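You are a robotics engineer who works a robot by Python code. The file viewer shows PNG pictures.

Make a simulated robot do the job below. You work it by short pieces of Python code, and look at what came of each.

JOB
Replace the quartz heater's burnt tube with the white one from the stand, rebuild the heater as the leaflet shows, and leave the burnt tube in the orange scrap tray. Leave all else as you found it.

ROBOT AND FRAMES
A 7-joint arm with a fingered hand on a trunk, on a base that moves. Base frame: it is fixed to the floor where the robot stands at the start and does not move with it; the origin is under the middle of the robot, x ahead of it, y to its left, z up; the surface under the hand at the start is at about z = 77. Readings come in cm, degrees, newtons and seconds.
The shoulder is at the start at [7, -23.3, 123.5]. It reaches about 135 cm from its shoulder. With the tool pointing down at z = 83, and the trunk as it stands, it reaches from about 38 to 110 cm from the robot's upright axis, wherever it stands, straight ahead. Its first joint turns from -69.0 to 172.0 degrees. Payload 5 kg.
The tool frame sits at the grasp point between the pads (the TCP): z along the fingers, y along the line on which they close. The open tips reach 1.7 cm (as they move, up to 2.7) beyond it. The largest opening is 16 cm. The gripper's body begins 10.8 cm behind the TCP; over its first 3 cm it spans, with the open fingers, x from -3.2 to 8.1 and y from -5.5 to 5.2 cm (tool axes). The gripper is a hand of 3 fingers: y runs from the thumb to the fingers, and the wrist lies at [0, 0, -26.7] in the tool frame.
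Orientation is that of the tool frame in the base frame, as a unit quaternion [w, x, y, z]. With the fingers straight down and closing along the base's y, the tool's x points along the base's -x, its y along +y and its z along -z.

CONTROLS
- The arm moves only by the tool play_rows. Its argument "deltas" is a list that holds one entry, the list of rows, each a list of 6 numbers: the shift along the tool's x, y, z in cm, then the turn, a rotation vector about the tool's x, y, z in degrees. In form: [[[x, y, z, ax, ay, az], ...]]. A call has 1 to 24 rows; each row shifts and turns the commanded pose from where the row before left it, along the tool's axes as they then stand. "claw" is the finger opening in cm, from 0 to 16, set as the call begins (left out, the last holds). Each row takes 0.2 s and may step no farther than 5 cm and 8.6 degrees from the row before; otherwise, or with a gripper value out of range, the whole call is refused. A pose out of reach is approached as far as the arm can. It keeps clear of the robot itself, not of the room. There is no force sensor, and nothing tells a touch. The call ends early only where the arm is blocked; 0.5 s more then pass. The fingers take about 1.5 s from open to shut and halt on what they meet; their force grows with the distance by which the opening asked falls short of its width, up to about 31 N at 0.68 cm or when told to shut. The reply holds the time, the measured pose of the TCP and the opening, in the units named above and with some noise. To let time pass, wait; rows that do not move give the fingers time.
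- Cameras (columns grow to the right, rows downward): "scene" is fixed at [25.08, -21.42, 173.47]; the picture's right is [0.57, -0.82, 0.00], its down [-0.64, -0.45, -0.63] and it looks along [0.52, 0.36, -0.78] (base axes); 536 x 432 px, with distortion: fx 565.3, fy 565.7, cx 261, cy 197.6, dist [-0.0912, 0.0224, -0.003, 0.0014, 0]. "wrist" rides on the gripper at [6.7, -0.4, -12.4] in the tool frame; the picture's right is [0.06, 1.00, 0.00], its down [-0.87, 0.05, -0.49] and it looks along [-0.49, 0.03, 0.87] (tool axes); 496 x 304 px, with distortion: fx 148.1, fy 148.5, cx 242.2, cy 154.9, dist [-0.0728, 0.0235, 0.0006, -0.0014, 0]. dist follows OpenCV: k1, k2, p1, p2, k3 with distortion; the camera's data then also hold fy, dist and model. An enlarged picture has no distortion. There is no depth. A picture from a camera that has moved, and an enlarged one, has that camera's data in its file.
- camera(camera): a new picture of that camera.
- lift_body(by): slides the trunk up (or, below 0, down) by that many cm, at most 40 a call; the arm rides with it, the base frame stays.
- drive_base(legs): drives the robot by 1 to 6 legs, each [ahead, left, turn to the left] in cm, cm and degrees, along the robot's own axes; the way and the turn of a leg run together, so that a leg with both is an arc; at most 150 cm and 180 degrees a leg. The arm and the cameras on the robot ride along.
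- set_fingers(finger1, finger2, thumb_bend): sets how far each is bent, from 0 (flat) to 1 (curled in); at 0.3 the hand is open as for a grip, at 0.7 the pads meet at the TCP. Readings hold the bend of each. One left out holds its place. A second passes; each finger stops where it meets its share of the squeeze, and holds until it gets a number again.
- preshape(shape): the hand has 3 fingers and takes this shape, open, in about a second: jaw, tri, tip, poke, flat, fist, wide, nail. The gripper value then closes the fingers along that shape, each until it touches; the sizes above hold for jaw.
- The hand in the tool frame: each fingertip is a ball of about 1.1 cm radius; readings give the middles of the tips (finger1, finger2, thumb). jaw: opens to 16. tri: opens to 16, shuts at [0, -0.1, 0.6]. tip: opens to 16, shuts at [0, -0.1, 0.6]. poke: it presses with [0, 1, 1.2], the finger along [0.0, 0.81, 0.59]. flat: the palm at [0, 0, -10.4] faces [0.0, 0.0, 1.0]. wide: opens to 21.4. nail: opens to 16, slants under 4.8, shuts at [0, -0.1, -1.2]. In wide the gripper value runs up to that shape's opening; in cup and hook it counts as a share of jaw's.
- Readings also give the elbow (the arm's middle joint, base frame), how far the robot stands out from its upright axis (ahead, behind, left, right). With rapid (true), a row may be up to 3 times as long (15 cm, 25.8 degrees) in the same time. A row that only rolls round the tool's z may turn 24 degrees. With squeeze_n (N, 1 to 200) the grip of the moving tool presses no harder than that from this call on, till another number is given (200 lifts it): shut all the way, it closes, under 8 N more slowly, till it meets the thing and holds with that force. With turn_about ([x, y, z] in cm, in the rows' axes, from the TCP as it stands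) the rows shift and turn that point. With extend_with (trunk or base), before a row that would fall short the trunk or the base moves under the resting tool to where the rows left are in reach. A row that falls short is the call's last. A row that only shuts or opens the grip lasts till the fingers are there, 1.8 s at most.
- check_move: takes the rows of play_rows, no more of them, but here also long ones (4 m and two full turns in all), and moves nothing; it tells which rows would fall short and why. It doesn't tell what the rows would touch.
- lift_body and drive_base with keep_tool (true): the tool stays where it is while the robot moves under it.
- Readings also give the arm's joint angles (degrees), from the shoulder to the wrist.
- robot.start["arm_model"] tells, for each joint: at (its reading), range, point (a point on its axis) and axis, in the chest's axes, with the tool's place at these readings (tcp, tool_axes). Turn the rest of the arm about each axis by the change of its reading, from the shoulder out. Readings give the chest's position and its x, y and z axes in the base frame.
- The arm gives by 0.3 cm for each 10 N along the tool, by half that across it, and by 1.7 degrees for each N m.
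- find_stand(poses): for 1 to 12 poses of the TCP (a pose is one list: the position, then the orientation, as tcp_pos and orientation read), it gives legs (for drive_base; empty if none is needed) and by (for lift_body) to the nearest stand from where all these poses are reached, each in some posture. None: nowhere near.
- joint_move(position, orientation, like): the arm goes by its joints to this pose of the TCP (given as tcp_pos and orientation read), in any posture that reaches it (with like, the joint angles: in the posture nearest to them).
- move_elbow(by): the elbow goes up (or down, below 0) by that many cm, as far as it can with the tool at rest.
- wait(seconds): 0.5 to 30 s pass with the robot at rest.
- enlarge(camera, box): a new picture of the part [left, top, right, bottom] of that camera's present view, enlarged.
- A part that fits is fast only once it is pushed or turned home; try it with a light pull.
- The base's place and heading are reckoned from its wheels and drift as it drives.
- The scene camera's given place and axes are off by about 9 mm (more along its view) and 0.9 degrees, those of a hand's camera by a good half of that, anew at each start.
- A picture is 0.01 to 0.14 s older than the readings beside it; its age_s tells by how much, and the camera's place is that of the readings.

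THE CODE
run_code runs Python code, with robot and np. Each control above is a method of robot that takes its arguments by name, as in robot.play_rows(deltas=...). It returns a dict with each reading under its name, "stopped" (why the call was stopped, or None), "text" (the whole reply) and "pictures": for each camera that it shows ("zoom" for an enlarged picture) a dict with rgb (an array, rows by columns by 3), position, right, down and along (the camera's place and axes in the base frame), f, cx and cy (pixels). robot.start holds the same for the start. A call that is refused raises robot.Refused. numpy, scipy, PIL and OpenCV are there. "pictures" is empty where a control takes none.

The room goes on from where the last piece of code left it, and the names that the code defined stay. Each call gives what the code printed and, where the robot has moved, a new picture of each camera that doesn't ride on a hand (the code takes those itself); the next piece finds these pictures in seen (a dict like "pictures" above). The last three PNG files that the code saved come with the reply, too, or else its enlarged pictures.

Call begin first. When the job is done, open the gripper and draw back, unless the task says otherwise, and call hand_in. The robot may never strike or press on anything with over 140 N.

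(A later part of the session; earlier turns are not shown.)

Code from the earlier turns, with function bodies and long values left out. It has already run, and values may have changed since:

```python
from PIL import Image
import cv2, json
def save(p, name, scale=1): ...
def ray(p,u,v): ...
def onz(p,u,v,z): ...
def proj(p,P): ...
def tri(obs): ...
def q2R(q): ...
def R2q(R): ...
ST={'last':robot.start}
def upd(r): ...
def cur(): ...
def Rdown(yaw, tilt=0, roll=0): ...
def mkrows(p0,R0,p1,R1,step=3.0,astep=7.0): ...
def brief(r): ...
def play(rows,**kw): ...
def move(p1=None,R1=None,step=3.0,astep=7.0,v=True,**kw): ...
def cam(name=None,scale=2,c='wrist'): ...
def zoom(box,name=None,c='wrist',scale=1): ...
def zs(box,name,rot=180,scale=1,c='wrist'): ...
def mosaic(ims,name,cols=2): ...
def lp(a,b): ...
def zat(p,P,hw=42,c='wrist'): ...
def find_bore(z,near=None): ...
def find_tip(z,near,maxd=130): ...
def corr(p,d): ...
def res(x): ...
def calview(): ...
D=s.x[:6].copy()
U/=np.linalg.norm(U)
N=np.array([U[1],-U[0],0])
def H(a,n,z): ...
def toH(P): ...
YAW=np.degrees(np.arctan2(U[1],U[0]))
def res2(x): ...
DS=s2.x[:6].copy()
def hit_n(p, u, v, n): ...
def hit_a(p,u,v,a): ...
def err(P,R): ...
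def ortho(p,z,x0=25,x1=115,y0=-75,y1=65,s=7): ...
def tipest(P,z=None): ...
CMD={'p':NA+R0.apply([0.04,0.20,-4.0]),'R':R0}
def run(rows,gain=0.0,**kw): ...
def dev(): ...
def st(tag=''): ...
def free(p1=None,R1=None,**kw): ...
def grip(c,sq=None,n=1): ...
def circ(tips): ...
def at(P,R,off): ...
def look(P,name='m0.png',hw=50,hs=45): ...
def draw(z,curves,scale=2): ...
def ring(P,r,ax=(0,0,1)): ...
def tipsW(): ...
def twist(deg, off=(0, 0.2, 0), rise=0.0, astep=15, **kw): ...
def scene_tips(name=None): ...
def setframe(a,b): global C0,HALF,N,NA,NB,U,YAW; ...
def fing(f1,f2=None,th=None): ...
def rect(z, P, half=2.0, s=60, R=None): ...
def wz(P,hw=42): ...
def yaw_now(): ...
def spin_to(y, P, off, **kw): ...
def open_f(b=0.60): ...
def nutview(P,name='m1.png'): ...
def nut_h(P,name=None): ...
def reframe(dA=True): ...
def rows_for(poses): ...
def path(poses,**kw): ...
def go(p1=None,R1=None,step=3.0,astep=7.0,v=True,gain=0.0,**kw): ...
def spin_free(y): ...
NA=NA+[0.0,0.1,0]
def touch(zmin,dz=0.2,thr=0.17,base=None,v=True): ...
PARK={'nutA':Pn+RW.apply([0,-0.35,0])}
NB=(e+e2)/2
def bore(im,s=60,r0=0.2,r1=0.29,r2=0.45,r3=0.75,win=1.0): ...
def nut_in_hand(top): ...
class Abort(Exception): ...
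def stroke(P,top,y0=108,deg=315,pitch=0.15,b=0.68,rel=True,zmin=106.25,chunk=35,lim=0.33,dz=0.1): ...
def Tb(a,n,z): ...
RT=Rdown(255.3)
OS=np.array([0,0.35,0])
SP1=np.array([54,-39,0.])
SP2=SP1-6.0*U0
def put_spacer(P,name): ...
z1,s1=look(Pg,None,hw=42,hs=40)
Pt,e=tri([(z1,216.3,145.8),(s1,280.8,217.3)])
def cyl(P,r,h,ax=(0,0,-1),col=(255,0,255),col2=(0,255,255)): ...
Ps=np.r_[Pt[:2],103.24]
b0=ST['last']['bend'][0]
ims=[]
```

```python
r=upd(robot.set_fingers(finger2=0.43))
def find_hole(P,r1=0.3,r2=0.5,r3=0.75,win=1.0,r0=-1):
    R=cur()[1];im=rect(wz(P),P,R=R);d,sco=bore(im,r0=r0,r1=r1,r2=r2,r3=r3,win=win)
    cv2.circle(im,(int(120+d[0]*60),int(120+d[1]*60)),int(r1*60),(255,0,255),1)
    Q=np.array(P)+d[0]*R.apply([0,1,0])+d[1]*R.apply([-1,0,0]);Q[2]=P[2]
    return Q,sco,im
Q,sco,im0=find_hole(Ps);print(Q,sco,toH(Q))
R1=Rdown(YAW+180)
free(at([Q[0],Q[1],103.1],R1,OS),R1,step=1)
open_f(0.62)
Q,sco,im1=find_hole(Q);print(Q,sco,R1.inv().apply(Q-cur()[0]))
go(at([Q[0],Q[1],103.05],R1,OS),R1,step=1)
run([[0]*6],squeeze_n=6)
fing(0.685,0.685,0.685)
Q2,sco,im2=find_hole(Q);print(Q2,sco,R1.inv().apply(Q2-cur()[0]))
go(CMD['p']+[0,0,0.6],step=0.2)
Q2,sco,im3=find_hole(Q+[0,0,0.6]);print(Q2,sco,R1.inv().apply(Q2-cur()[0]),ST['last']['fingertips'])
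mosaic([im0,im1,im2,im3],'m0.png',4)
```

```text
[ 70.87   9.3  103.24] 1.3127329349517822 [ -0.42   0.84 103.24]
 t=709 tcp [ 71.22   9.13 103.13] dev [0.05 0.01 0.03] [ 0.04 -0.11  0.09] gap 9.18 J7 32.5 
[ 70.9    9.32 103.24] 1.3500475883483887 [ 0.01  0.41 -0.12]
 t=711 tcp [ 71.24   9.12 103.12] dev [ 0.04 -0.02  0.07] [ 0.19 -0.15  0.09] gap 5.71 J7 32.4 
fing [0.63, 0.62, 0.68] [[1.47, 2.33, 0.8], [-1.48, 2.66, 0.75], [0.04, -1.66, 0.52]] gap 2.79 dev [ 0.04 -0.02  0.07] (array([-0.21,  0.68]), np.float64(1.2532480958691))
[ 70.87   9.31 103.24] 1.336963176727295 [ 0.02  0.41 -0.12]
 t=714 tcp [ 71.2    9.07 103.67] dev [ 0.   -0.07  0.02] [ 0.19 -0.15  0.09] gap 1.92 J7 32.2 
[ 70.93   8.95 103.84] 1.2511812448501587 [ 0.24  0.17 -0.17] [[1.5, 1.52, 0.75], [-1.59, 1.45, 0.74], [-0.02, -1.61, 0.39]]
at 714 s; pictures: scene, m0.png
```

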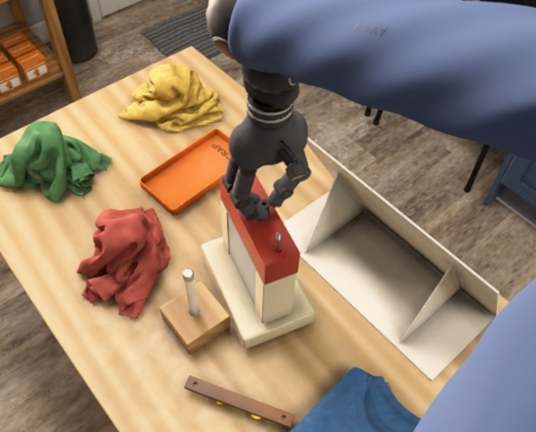

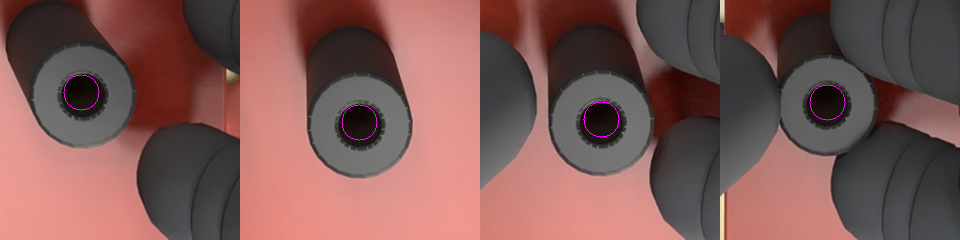

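```python
upd(robot.set_fingers(finger1=0.65));upd(robot.set_fingers(finger2=0.65,thumb_bend=0.65))
Q,sco,im0=find_hole(Q);print(Q,sco)
go(at([Q[0],Q[1],102.95],R1,[0.03,0.3,0]),R1,step=0.3)
def settle(n=4):
    for i in range(n):
        t0=np.array(ST['last']['fingertips']);r=upd(robot.wait(seconds=0.7))
        if np.abs(np.array(r['fingertips'])-t0).max()<0.02: break
    print('settled',r['fingertips'],r['bend'],dev()[0]);return r
fing(0.688,0.688,0.688);settle()
Q2,sco,im2=find_hole(Q);print(Q2,sco,R1.inv().apply(Q2-cur()[0]))
go(CMD['p']+[0,0,0.8],step=0.2)
Q2,sco,im3=find_hole(Q+[0,0,0.8]);print(Q2,sco,R1.inv().apply(Q2-cur()[0]),ST['last']['fingertips'])
mosaic([im0,im2,im3],'m0.png',4)
```

```text
[ 71.     9.16 103.24] 1.3040122985839844
 t=717 tcp [ 71.35   8.98 103.17] dev [ 0.08 -0.05  0.22] [ 0.19 -0.15  0.09] gap 2.97 J7 32.2 
fing [0.68, 0.68, 0.68] [[1.47, 1.55, 0.75], [-1.47, 1.57, 0.59], [-0.01, -1.57, 0.52]] gap 1.99 dev [ 0.1  -0.06  0.23] (array([-0.01,  0.34]), np.float64(0.8102189623323892))
settled [[1.47, 1.55, 0.75], [-1.47, 1.57, 0.59], [-0.01, -1.57, 0.52]] [0.68, 0.68, 0.68] [ 0.1  -0.06  0.23]
[ 70.91   8.98 103.24] 1.2993228435516357 [ 0.23  0.4  -0.06]
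 t=720 tcp [ 71.46   9.   103.86] dev [ 0.19 -0.03  0.11] [ 0.19 -0.15  0.09] gap 1.94 J7 31.9 
[ 71.1    9.   104.04] 1.2730767726898193 [ 0.19  0.31 -0.18] [[1.47, 1.55, 0.75], [-1.47, 1.57, 0.59], [-0.01, -1.57, 0.52]]
at 720 s; pictures: scene, m0.png
```

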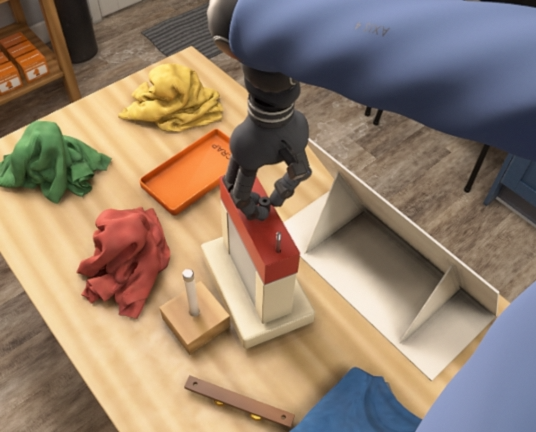

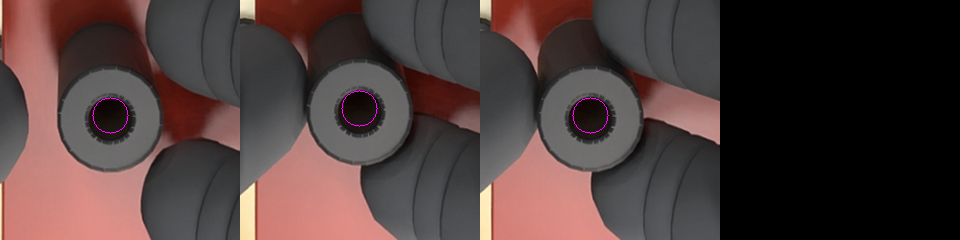

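```python
CMD['p']=CMD['p']+[0.1,-0.03,0.1]
def held_view(dz=0.1): 
    p,R=cur();return rect(wz(p+R.apply([0,0.3,-dz])),p+R.apply([0,0.3,-dz]),R=R)
ims=[]
free(CMD['p']+[0,0,7],step=1.5);ims.append(held_view())
free([66,-5,111],RT,step=2,v=False)
free([54,-41,103],RT,step=2,v=False);ims.append(held_view())
free(at([SP2[0],SP2[1],83],RT,OS),RT,step=2)
go(at([SP2[0],SP2[1],79.8],RT,OS),step=0.8)
go(at([SP2[0],SP2[1],79.15],RT,OS),step=0.2);ims.append(held_view())
def release(b=0.62):
    upd(robot.set_fingers(thumb_bend=b+0.02,finger1=b));upd(robot.set_fingers(finger2=b,thumb_bend=b))
release();ims.append(held_view())
free(CMD['p']+[0,0,4],step=1)
z=wz((SP1+SP2)/2+[0,0,79.4],60)
mosaic(ims,'m0.png',4);Image.fromarray(draw(z,cyl(SP1+[0,0,79.4],0.86,2.3)+cyl(SP2+[0,0,79.4],0.86,2.3),2)).save('m1.png')
```

```text
t=722 tcp [ 71.25   8.85 110.79] dev [-0.11 -0.13 -0.05] [ 0.03 -0.09 -0.01] gap 1.94 J7 29.9 
 t=731 tcp [ 52.78 -44.88  82.93] dev [-0.03  0.01 -0.06] [-0.03  0.02 -0.21] gap 1.94 J7 -20.4 
 t=732 tcp [ 52.83 -44.92  79.68] dev [ 0.02 -0.03 -0.12] [-0.03  0.02 -0.37] gap 1.94 J7 -21.7 
 t=734 tcp [ 52.69 -44.9   79.12] dev [-0.12 -0.01 -0.03] [-0.03  0.02 -0.21] gap 1.94 J7 -21.9 
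 t=737 tcp [ 52.84 -44.91  83.17] dev [ 0.02 -0.01  0.02] [ 0.09 -0.13 -0.18] gap 4.14 J7 -20.8
at 737 s; pictures: scene, m0.png, m1.png
```

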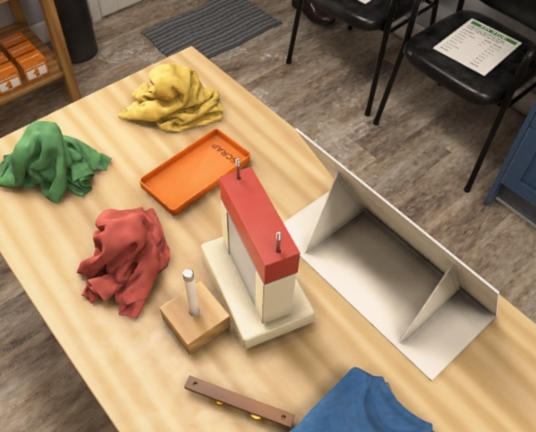

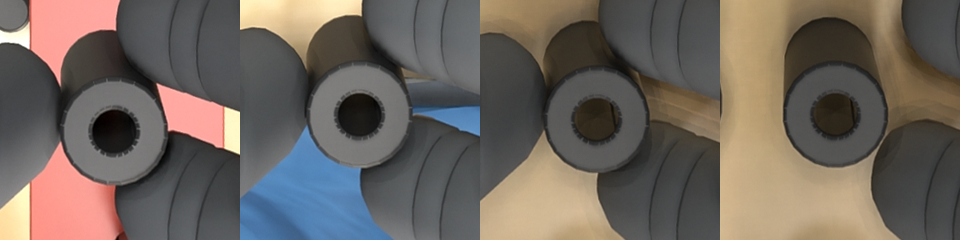

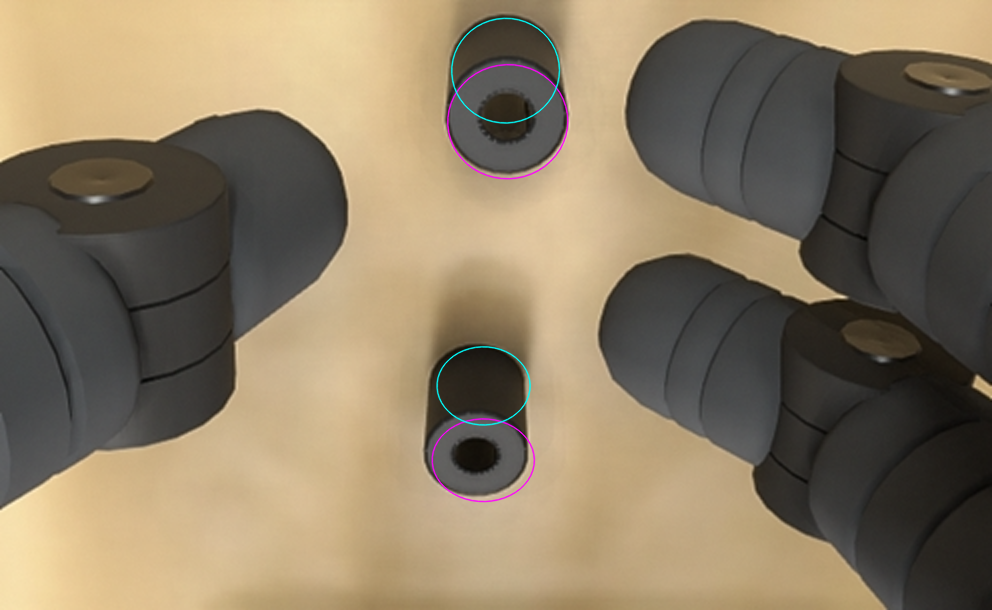

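```python
free([56,-35,111],RT,v=False)
R1=Rdown(YAW+180)
free(H(0,0,111),R1,claw=8.5,squeeze_n=16)
p=corr(cam(),D);zA=corr(zat(p,NA),D);zB=corr(zat(p,NB),D)
go(H(0,0,99.6),step=2)
r=grip(0,16);settle()
go(H(0,0,101.6),step=0.4);print(ST['last']['fingertips'])
go(H(0,0,105.0),step=0.5);print(ST['last']['fingertips'])
p=corr(cam('w0.png'),D)
mosaic([draw(q,[(ring(P,0.185),(255,0,255))],1) for q,P in ((zA,NA),(zB,NB))],'m1.png')
zoom([190,160,330,300],'z0.png',c='scene')
```

```text
t=743 tcp [ 70.34  10.09 110.86] dev [-0.02 -0.   -0.12] [-0.06  0.06 -0.12] gap 8.48 J7 30.8 
 t=745 tcp [70.34 10.18 99.46] dev [-0.02  0.08 -0.14] [-0.   -0.04 -0.02] gap 8.48 J7 34.1 
grip 0 gap 5.18 tips [[1.52, 3.76, 0.65], [-1.45, 3.73, 0.73], [0.03, -3.86, 0.55]] dev [-0.    0.07 -0.16]
settled [[1.52, 3.76, 0.65], [-1.45, 3.73, 0.73], [0.03, -3.86, 0.55]] [0.57, 0.57, 0.57] [-0.01  0.07 -0.16]
 t=749 tcp [ 70.2   10.13 101.41] dev [-0.17  0.03 -0.19] [-0.   -0.04 -0.02] gap 5.18 J7 33.6 
[[1.6, 3.55, 0.68], [-1.45, 3.73, 0.73], [0.03, -3.86, 0.55]]
 t=751 tcp [ 70.24  10.14 104.87] dev [-0.13  0.04 -0.13] [ 0.1   0.01 -0.02] gap 5.18 J7 33.1 
[[1.6, 3.55, 0.68], [-1.45, 3.73, 0.73], [0.03, -3.86, 0.55]]
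at 751 s; pictures: scene, w0.png, m1.png, z0.png
```

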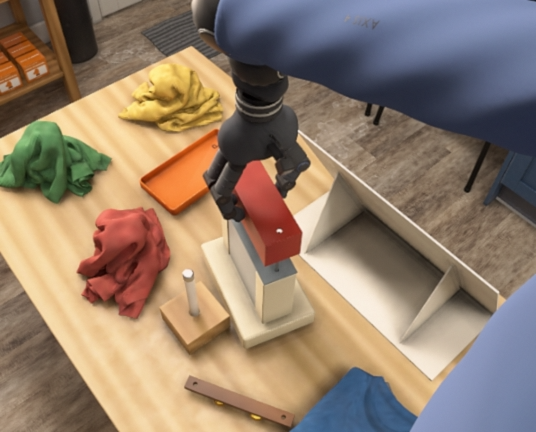

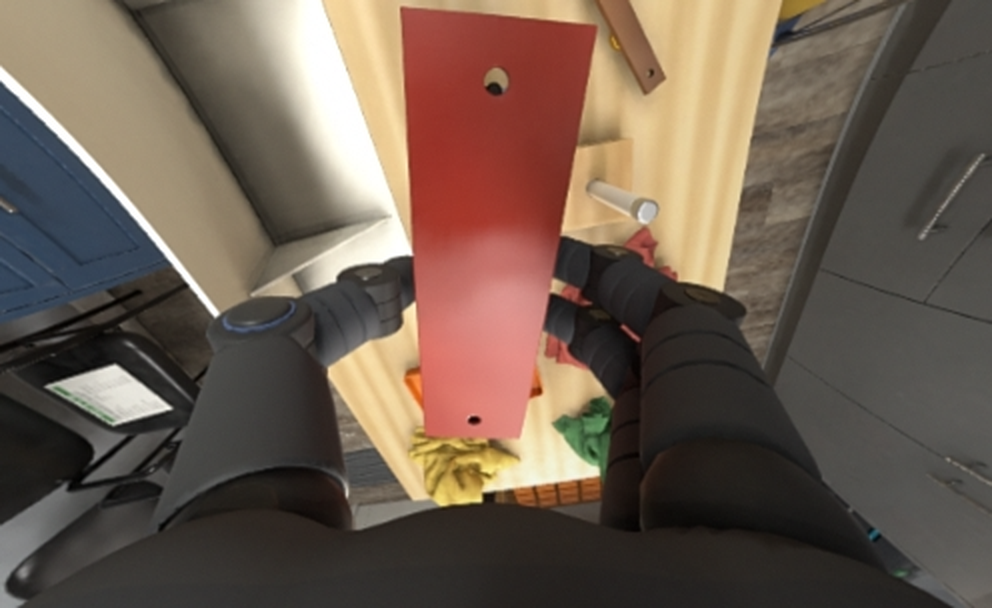

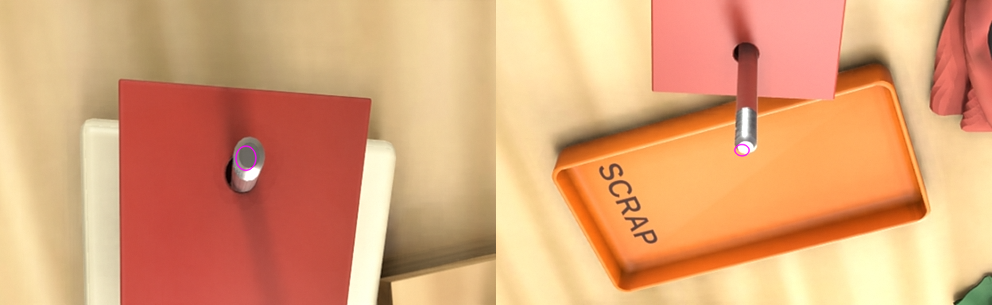

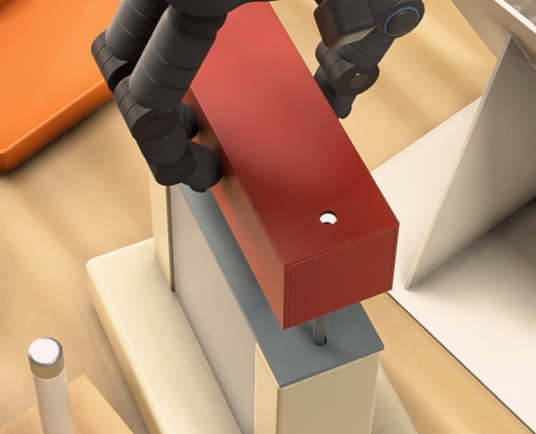

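```python
go(H(0,0,113.5),step=1.0)
free([64,-10,114],Rdown(248),step=2)
HP=np.array([69,-50,0.])
free(HP+[-2,3,112],RT,step=2)
free(HP+[0,0,84],RT,step=2)
go(HP+[0,0,82.2],step=0.6)
print(touch(81.0,0.2,0.13))
cam('w0.png')
grip(7.0);grip(8.5)
PARK['hood']=(CMD['p'].copy(),CMD['R'])
free(CMD['p']+[0,0,10],step=2)
cam('w1.png')
free([64,-40,111],RT)
zz=corr(zoom([205,165,315,290],c='scene'),DS);save(zz,'z0.png',2)
```

```text
t=753 tcp [ 70.25  10.17 113.59] dev [-0.12  0.07  0.09] [0.1  0.01 0.04] gap 5.18 J7 29.9 
 t=756 tcp [ 63.94 -10.07 113.94] dev [-0.05 -0.06 -0.05] [ 0.1   0.15 -0.17] gap 5.18 J7 16.9 
 t=760 tcp [ 67.05 -46.94 112.11] dev [0.04 0.05 0.09] [0.02 0.16 0.  ] gap 5.18 J7 -32.1 
 t=764 tcp [ 69.11 -50.01  83.99] dev [ 0.09 -0.01 -0.01] [-0.06  0.08  0.  ] gap 5.18 J7 -33.0 
 t=764 tcp [ 69.07 -49.99  82.22] dev [0.07 0.01 0.02] [0.03 0.15 0.  ] gap 5.18 J7 -33.4 
  cmd 82.00 meas 81.94 [ 0.14  0.06 -0.06] [[1.6, 3.55, 0.68], [-1.5, 3.55, 0.66], [0.03, -3.86, 0.55]]
  cmd 81.80 meas 81.82 [ 0.02 -0.    0.02] [[1.6, 3.55, 0.68], [-1.5, 3.55, 0.66], [0.03, -3.86, 0.55]]
  cmd 81.60 meas 81.62 [0.19 0.18 0.02] [[1.6, 3.55, 0.68], [-1.5, 3.55, 0.66], [0.03, -3.86, 0.55]]
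  cmd 81.40 meas 81.41 [-0.01  0.11  0.01] [[1.6, 3.55, 0.68], [-1.5, 3.55, 0.66], [0.03, -3.86, 0.55]]
  cmd 81.20 meas 81.2 [-0.08  0.07  0.  ] [[1.6, 3.55, 0.68], [-1.5, 3.55, 0.66], [0.03, -3.86, 0.55]]
False
grip 7.0 gap 6.94 tips [[1.49, 4.57, 0.65], [-1.44, 4.52, 0.73], [-0.07, -4.75, 0.53]] dev [0.   0.01 0.01]
grip 8.5 gap 8.45 tips [[1.53, 5.24, 0.65], [-1.47, 5.28, 0.77], [0.04, -5.41, 0.49]] dev [0.   0.01 0.01]
 t=771 tcp [ 68.98 -49.93  91.29] dev [-0.02  0.05  0.08] [ 0.01 -0.01  0.  ] gap 8.5 J7 -33.4 
 t=773 tcp [ 64.   -39.91 110.93] dev [-0.    0.08 -0.06] [-0.26  0.02  0.  ] gap 8.51 J7 -21.1
at 773 s; pictures: scene, w0.png, w1.png, z0.png
```

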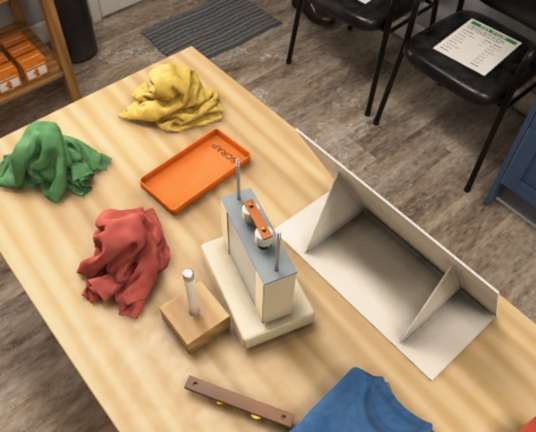

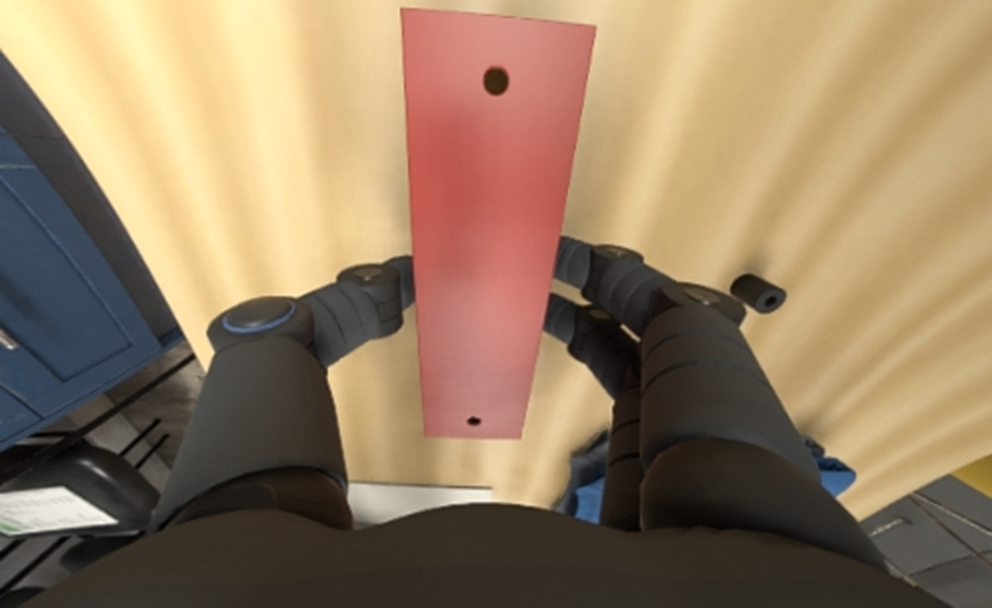

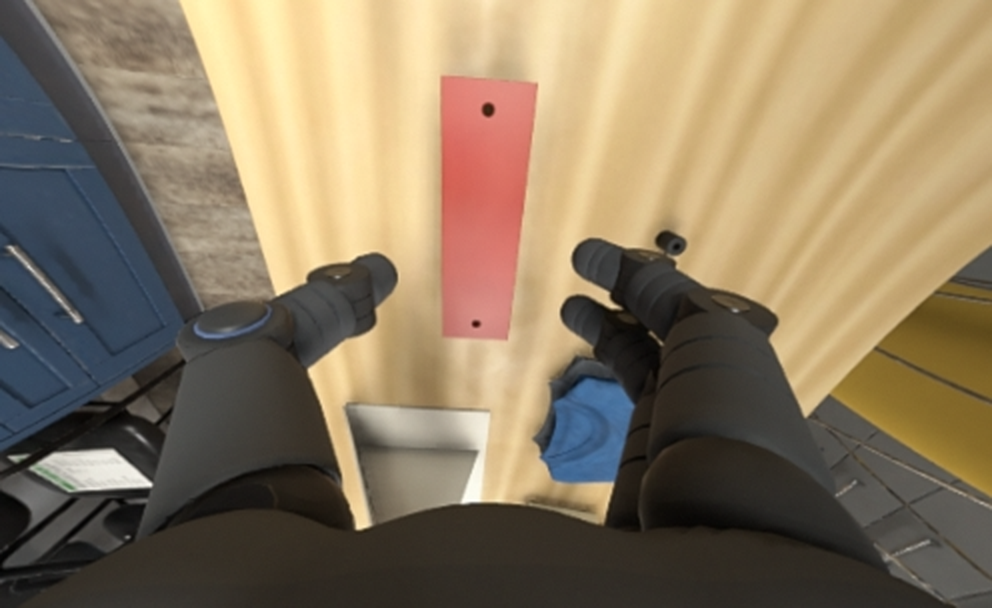

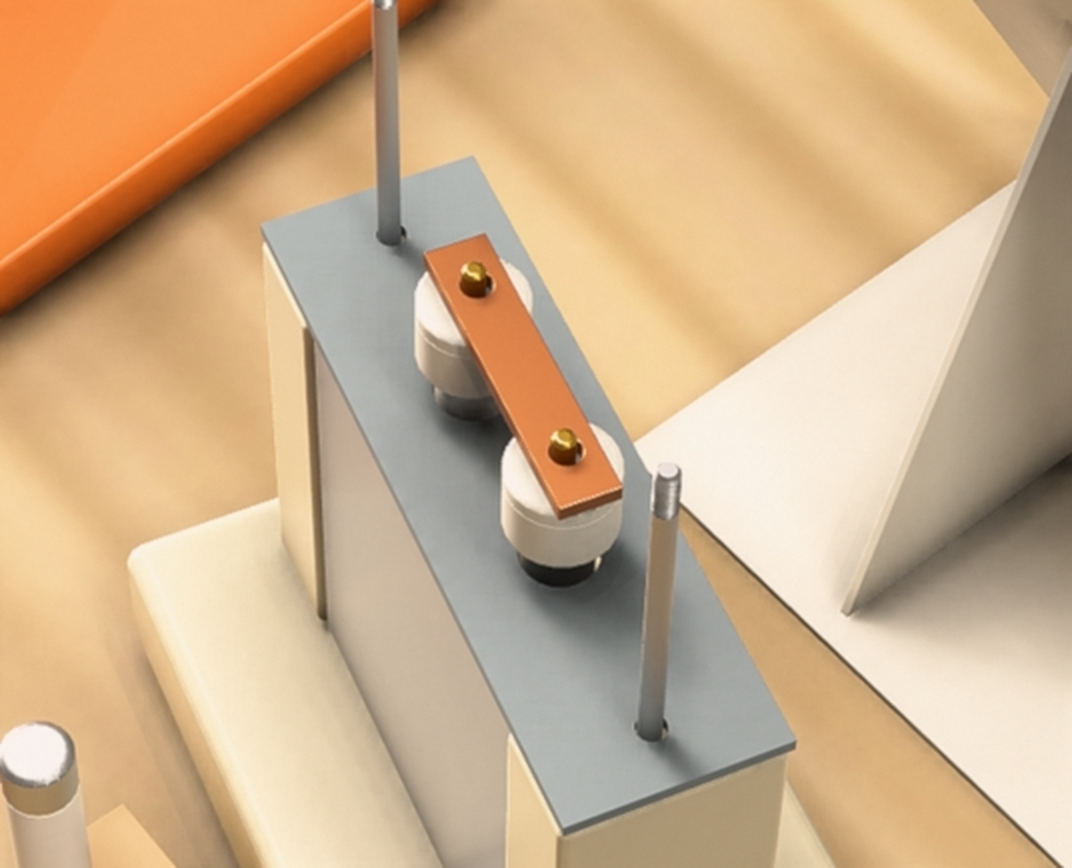

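```python
sZ=zz
R1=Rdown(YAW+180)
free([66,-5,111],R1,v=False)
free(H(0,0,108),R1,claw=6)
zw=wz(H(0,0,99),55);save(zw,'z0.png',2)
free(H(0,-1,109),Rdown(YAW+90))
zw2=wz(H(0,0,98),55);save(zw2,'z1.png',2)
```

```text
t=777 tcp [ 70.3   10.12 108.01] dev [-0.05  0.02  0.01] [ 0.12  0.18 -0.14] gap 6.01 J7 32.0 
 t=780 tcp [ 69.49  10.7  109.02] dev [-0.02  0.06  0.01] [-0.02 -0.03  0.11] gap 6.02 J7 122.0
at 780 s; pictures: scene, z0.png, z1.png
```

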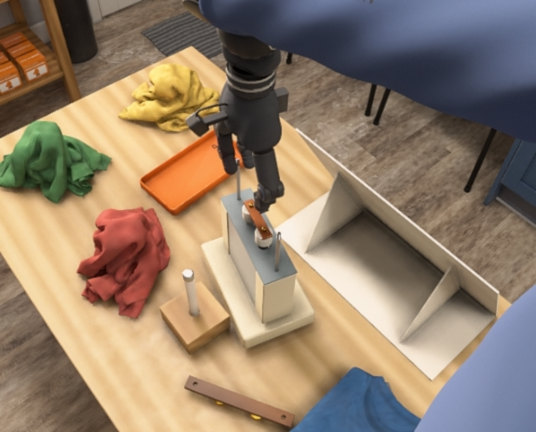

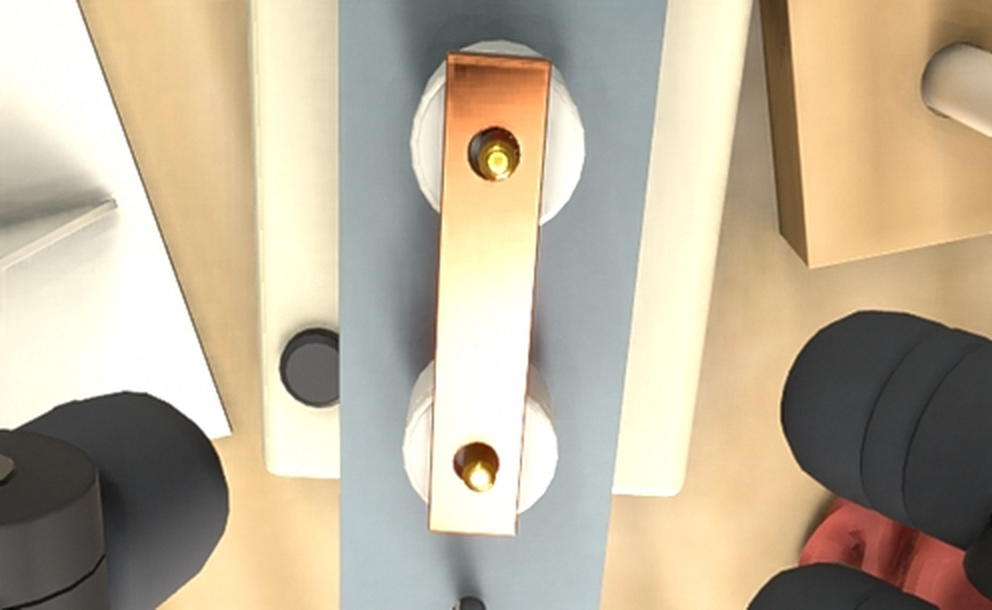

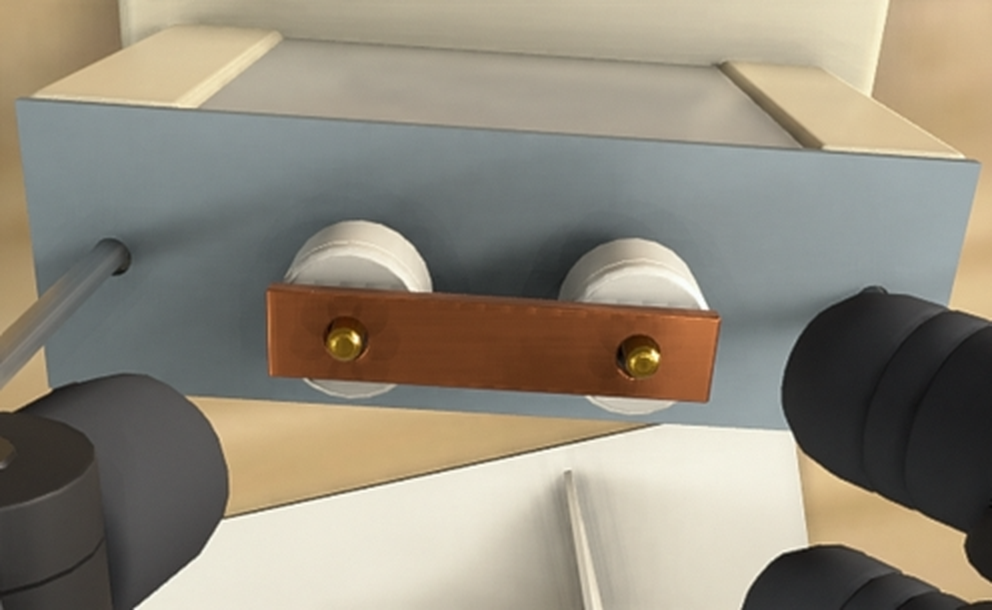

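```python
def T3(*obs):
    P,e=tri([(q,(u+0.5)/2-0.5,(v+0.5)/2-0.5) for q,u,v in obs]);return P,e
for n,o in dict(pinA=[(sZ,565,436),(zw,497,160),(zw2,342,342)],pinB=[(sZ,474,268),(zw,479,477),(zw2,641,360)],
   cA_back=[(sZ,559,510),(zw,551,58),(zw2,268,292)],cA_front=[(sZ,621,489),(zw,447,53),(zw2,270,375)],
   cB_back=[(sZ,424,252),(zw,517,535),(zw2,719,317)],cB_front=[(sZ,485,234),(zw,428,531),(zw2,709,402)],
   plateAb=[(sZ,562,827),(zw2,17,99)],plateBb=[(sZ,261,226),(zw2,979,162)]).items():
    P,e=T3(*o);print(n,toH(P),e)
```

```text
pinA [ -2.61   0.13 100.07] [0.02, 0.04, 0.04]
pinB [  2.6    0.13 100.07] [0.04, 0.05, 0.04]
cA_back [-3.99 -0.57 99.45] [0.06, 0.03, 0.06]
cA_front [-3.98  0.98 99.4 ] [0.07, 0.03, 0.04]
cB_back [ 3.93 -0.59 99.51] [0.02, 0.02, 0.0]
cB_front [ 4.02  1.02 99.33] [0.03, 0.01, 0.02]
plateAb [-9.31 -2.78 95.38] [0.05, 0.05]
plateBb [ 9.41 -2.78 95.28] [0.02, 0.02]
at 780 s; pictures: none, as the robot has not moved
```

```python
cs=[]
for a_ in (-2.6,2.6):
    cs+=cyl(H(a_,0.12,99.17),1.36,1.85)+[(ring(H(a_,0.0,95.3),0.92),(0,255,0)),(ring(H(a_,0.2,99.43),0.42),(0,0,255)),(ring(H(a_,0.13,99.43),0.28),(255,255,255))]
Image.fromarray(draw(sZ,cs,4)[380:1250,720:1400]).save('z0.png')
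mosaic([draw(zw,cs,2),draw(zw2,cs,2)],'z1.png',1)
```

```text
at 780 s; pictures: z0.png, z1.png
```

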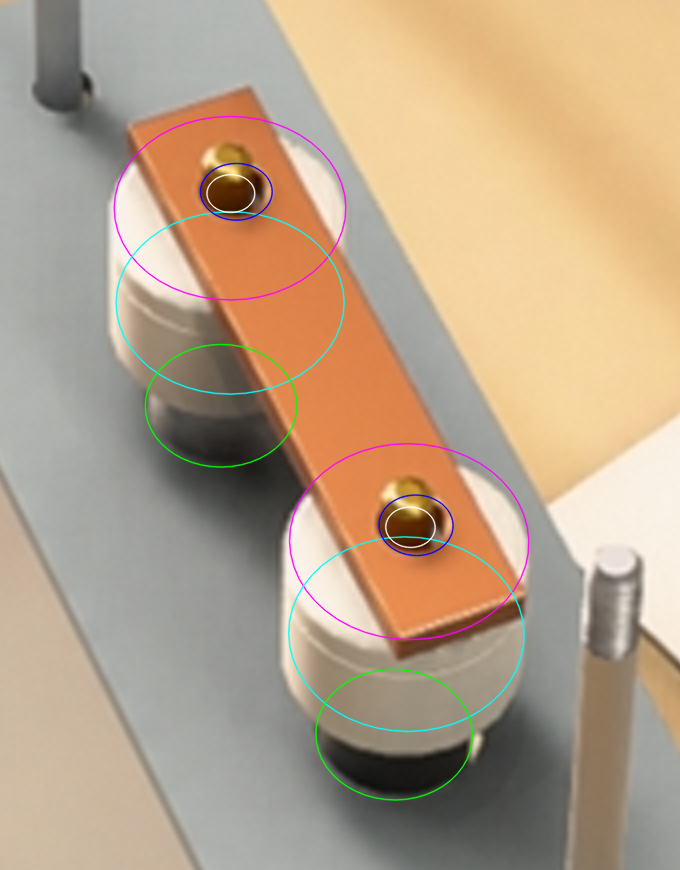

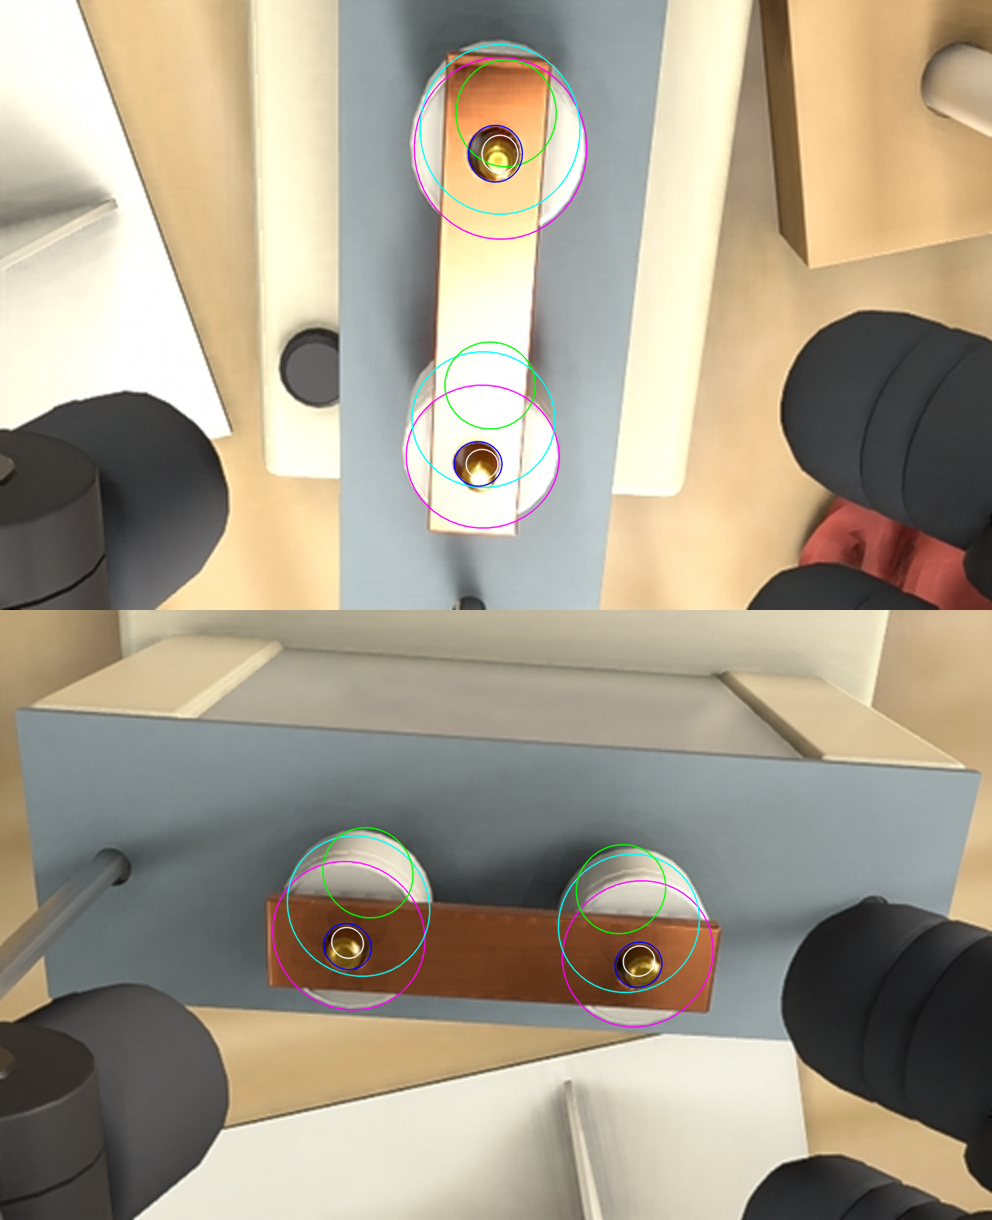

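```python
RL=Rdown(YAW+180,0,-6)
free(H(0,0.2,109),Rdown(YAW+180),claw=3.2)
free(H(0,0.2,104),RL)
go(H(0,0.2,100.25),step=0.8)
Pl=H(0,0.2,99.4)
z0_=wz(Pl,60)
r=grip(0,5,n=1);settle()
z1_,s1_=look(Pl,None,hw=60,hs=40)
go(CMD['p']+[0,0,0.55],step=0.15);print(ST['last']['fingertips'])
z2_,s2_=look(Pl,None,hw=60,hs=40)
upd(robot.wait(seconds=6));print(ST['last']['fingertips'])
z3_,s3_=look(Pl,None,hw=60,hs=40)
mosaic([q['rgb'] for q in (z0_,z1_,z2_,z3_)],'m0.png');mosaic([q['rgb'] for q in (s1_,s2_,s3_)],'m1.png')
```

```text
t=783 tcp [ 70.41   9.97 108.95] dev [-0.11 -0.02 -0.04] [0.15 0.07 0.3 ] gap 3.24 J7 34.9 
 t=784 tcp [ 70.58  10.09 103.95] dev [ 0.04  0.08 -0.05] [-0.03 -0.04 -0.13] gap 3.24 J7 34.9 
 t=785 tcp [ 70.45  10.02 100.28] dev [-0.08  0.03  0.03] [ 0.03 -0.14 -0.14] gap 3.24 J7 35.5 
grip 0 gap 1.32 tips [[1.46, 1.56, 0.57], [-1.53, 1.58, 0.73], [-0.07, -1.89, 0.49]] dev [-0.06  0.02  0.06]
settled [[1.57, 1.51, 0.65], [-1.43, 1.54, 0.65], [0.04, -1.94, 0.4]] [0.68, 0.68, 0.66] [-0.08  0.03  0.08]
 t=789 tcp [ 70.5    9.83 100.9 ] dev [-0.03 -0.16  0.1 ] [ 0.08 -0.24 -0.14] gap 1.09 J7 35.4 
[[1.49, 1.27, 0.59], [-1.56, 1.32, 0.55], [-0.07, -1.65, 0.32]]
[[1.56, 1.13, 0.51], [-1.53, 1.11, 0.5], [-0.01, -1.41, 0.45]]
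at 795 s; pictures: scene, m0.png, m1.png
```

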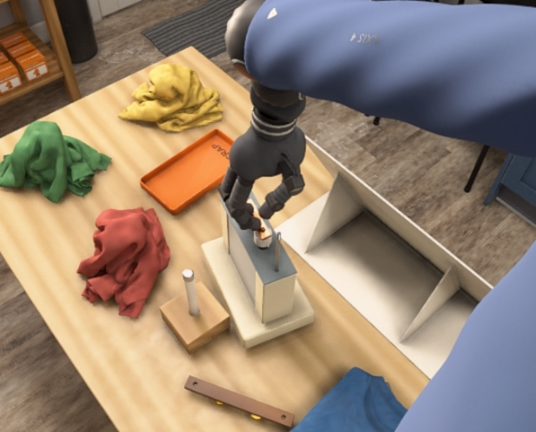

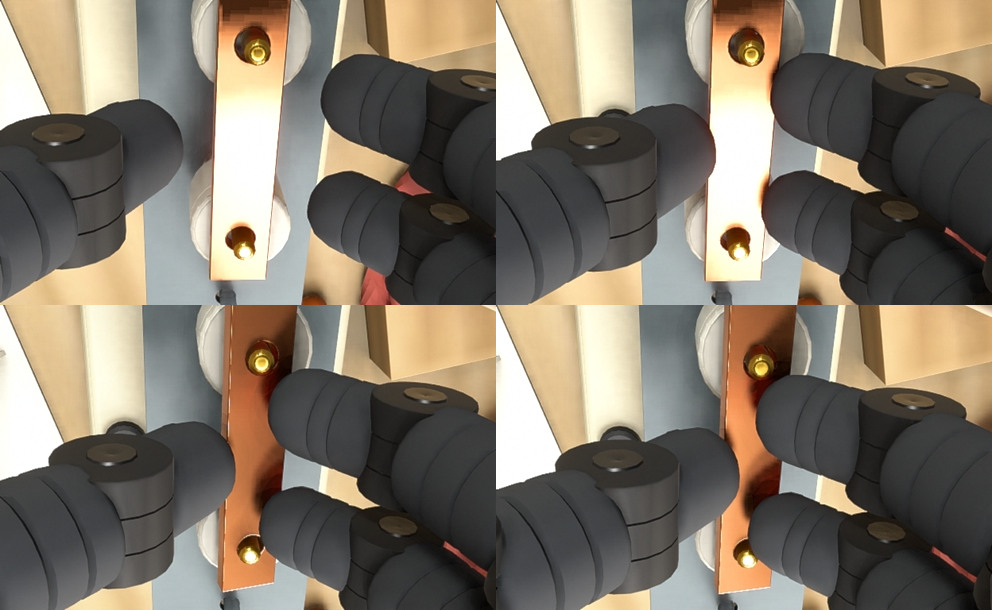

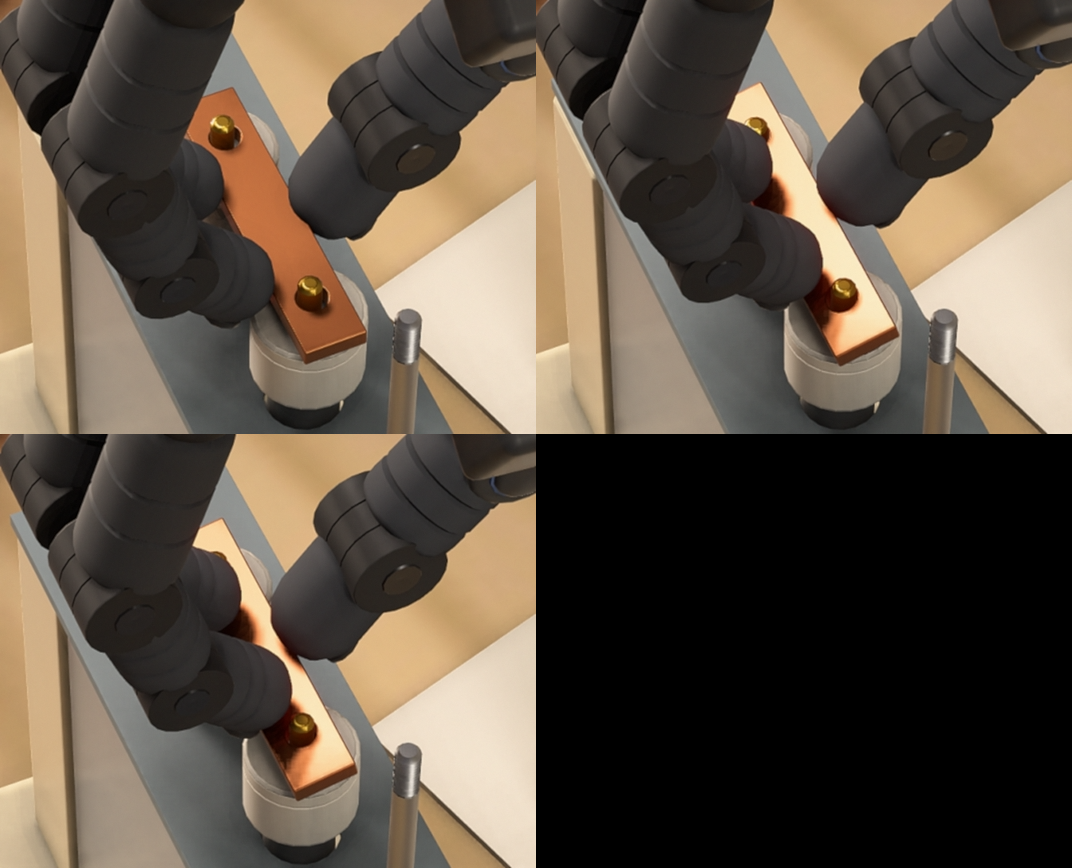

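```python
go(CMD['p']-[0,0,0.2],step=0.1)
grip(1.6);grip(3.4)
free(H(0,0.2,103),step=1)
R2=Rdown(YAW+205.8,0,-2.8);O2=np.array([-0.75,0,0.54])
upd(robot.set_fingers(finger1=0.48,finger2=0.63,thumb_bend=0.63));print(ST['last']['fingertips'])
free(at(H(0,0.2,102.5),R2,O2),R2)
z0_,s0_=look(Pl,None,hw=60,hs=40)
def box(c,L,W,yaw=None):
    u=U if yaw is None else np.array([np.cos(np.radians(yaw)),np.sin(np.radians(yaw)),0]);n=np.array([u[1],-u[0],0])
    return np.array([np.array(c)+a*L/2*u+b*W/2*n for a,b in ((1,1),(1,-1),(-1,-1),(-1,1),(1,1))])
cs=[(box(H(0,0.2,99.42),8,1.58),(0,255,0))]
mosaic([draw(q,cs,1) for q in (z0_,s0_)],'m0.png')
```

```text
t=796 tcp [ 70.48  10.16 100.86] dev [-0.05  0.17  0.26] [ 0.14 -0.09  0.02] gap 0.7 J7 35.3 
grip 1.6 gap 1.53 tips [[1.55, 1.58, 0.58], [-1.47, 1.62, 0.45], [0.08, -1.78, 0.46]] dev [-0.02  0.13  0.03]
grip 3.4 gap 3.34 tips [[1.53, 2.76, 0.6], [-1.58, 2.69, 0.59], [0.03, -2.91, 0.47]] dev [-0.03  0.13  0.05]
 t=799 tcp [ 70.45  10.19 103.11] dev [-0.07  0.17  0.09] [ 0.07 -0.21 -0.12] gap 3.39 J7 35.3 
[[1.49, 3.99, 0.77], [-1.53, 2.52, 0.57], [0.0, -2.68, 0.52]]
 t=802 tcp [ 70.37   9.29 102.97] dev [-0.1   0.04 -0.06] [-0.13 -0.14  0.19] gap 6.3 J7 11.3
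at 802 s; pictures: scene, m0.png
```

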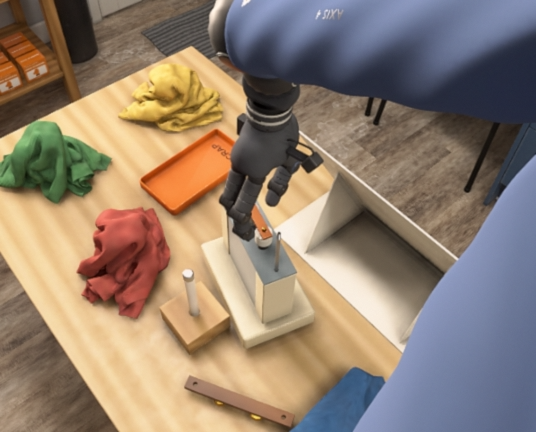

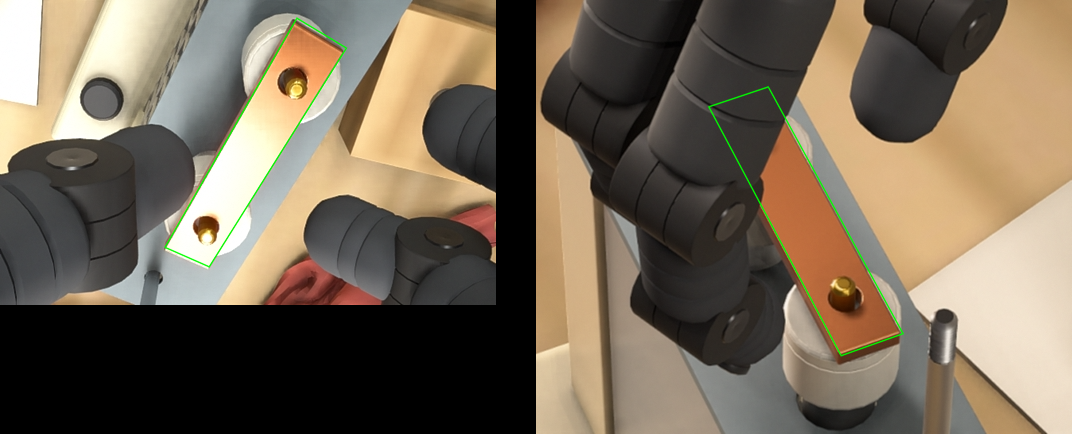

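```python
go(at(H(0,0.17,99.2),R2,O2),step=0.7,squeeze_n=8)
r=upd(robot.set_fingers(finger2=0.665,thumb_bend=0.665));print(r['fingertips'])
r=upd(robot.set_fingers(finger2=0.69,thumb_bend=0.69));settle()
print([toH(t) for t in tipsW()])
z1_,s1_=look(Pl,None,hw=60,hs=40)
go(CMD['p']+[0,0,0.55],step=0.15);print(ST['last']['fingertips'])
z2_,s2_=look(Pl,None,hw=60,hs=40)
upd(robot.wait(seconds=6));print(ST['last']['fingertips'])
z3_,s3_=look(Pl,None,hw=60,hs=40)
cs2=[(box(H(0,0.2,99.97),8,1.58),(0,255,0))]
mosaic([draw(z1_,cs,1),draw(s1_,cs,1),draw(z2_,cs2,1),draw(s2_,cs2,1),draw(z3_,cs2,1),draw(s3_,cs2,1)],'m0.png')
```

```text
t=803 tcp [70.47  9.38 99.81] dev [0.01 0.12 0.07] [-0.05 -0.06  0.03] gap 6.65 J7 11.8 
[[1.43, 5.31, 0.65], [-1.5, 1.92, 0.57], [-0.02, -1.96, 0.49]]
settled [[1.43, 5.31, 0.65], [-1.55, 1.68, 0.85], [0.01, -1.29, 0.41]] [0.48, 0.66, 0.69] [-0.    0.11  0.12]
[array([-4.19, -3.71, 99.46]), array([ 0.07, -1.76, 99.09]), array([-0.03,  1.61, 99.39])]
 t=808 tcp [ 70.47   9.25 100.22] dev [ 0.01 -0.01 -0.07] [-0.06 -0.22 -0.06] gap 5.39 J7 11.7 
[[1.43, 5.31, 0.65], [-1.55, 1.68, 0.85], [0.01, -1.29, 0.41]]
[[1.43, 5.31, 0.65], [-1.55, 1.68, 0.85], [0.01, -1.29, 0.41]]
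at 814 s; pictures: scene, m0.png
```

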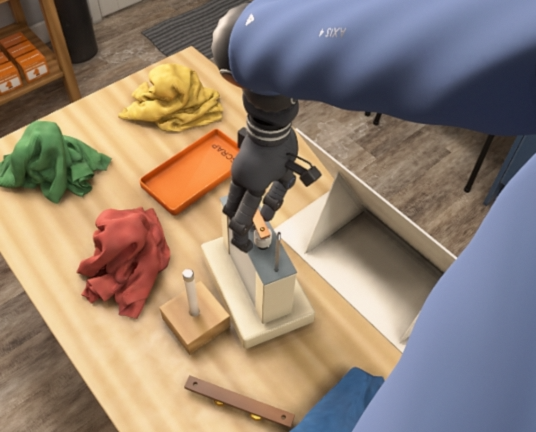

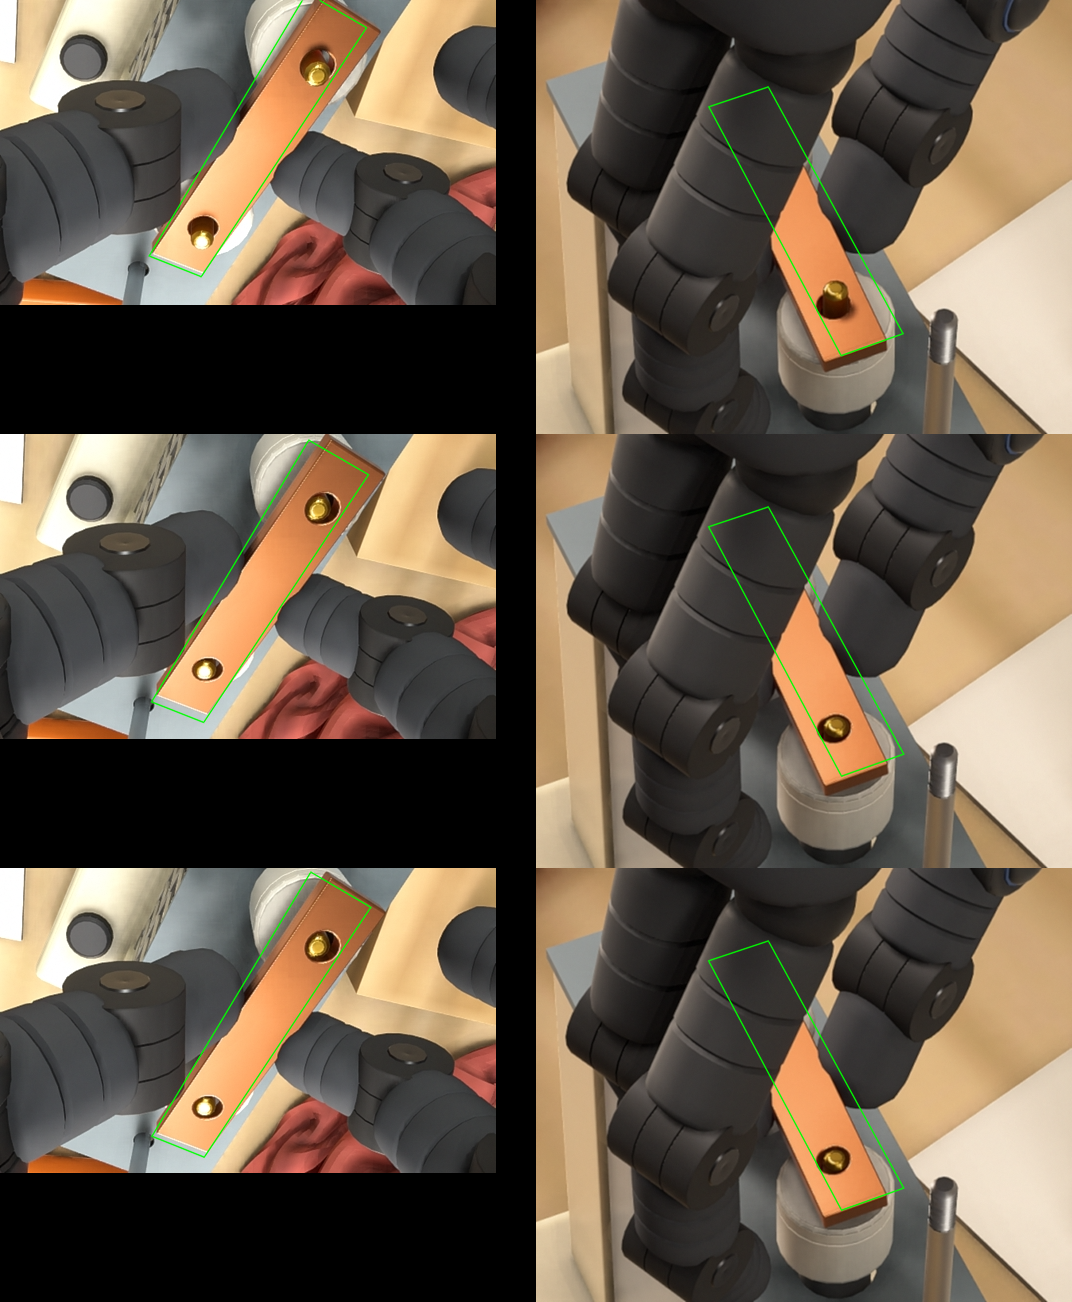

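```python
go(CMD['p']+0.1*N+[0,0,0.2],step=0.1)
go(CMD['p']+[0,0,1.8],step=0.2);print(ST['last']['fingertips'])
z2_,s2_=look(Pl+[0,0,2.5],None,hw=70,hs=45)
mosaic([draw(q,[],2) for q in (z2_,s2_)],'m0.png',1)
```

```text
t=815 tcp [ 70.55   9.18 100.53] dev [ 0.   -0.03  0.04] [-0.06 -0.22 -0.06] gap 5.39 J7 11.6 
 t=817 tcp [ 70.52   9.25 102.33] dev [-0.02  0.04  0.04] [-0.06 -0.22 -0.06] gap 5.39 J7 11.4 
[[1.43, 5.31, 0.65], [-1.55, 1.68, 0.85], [0.01, -1.29, 0.41]]
at 817 s; pictures: scene, m0.png
```

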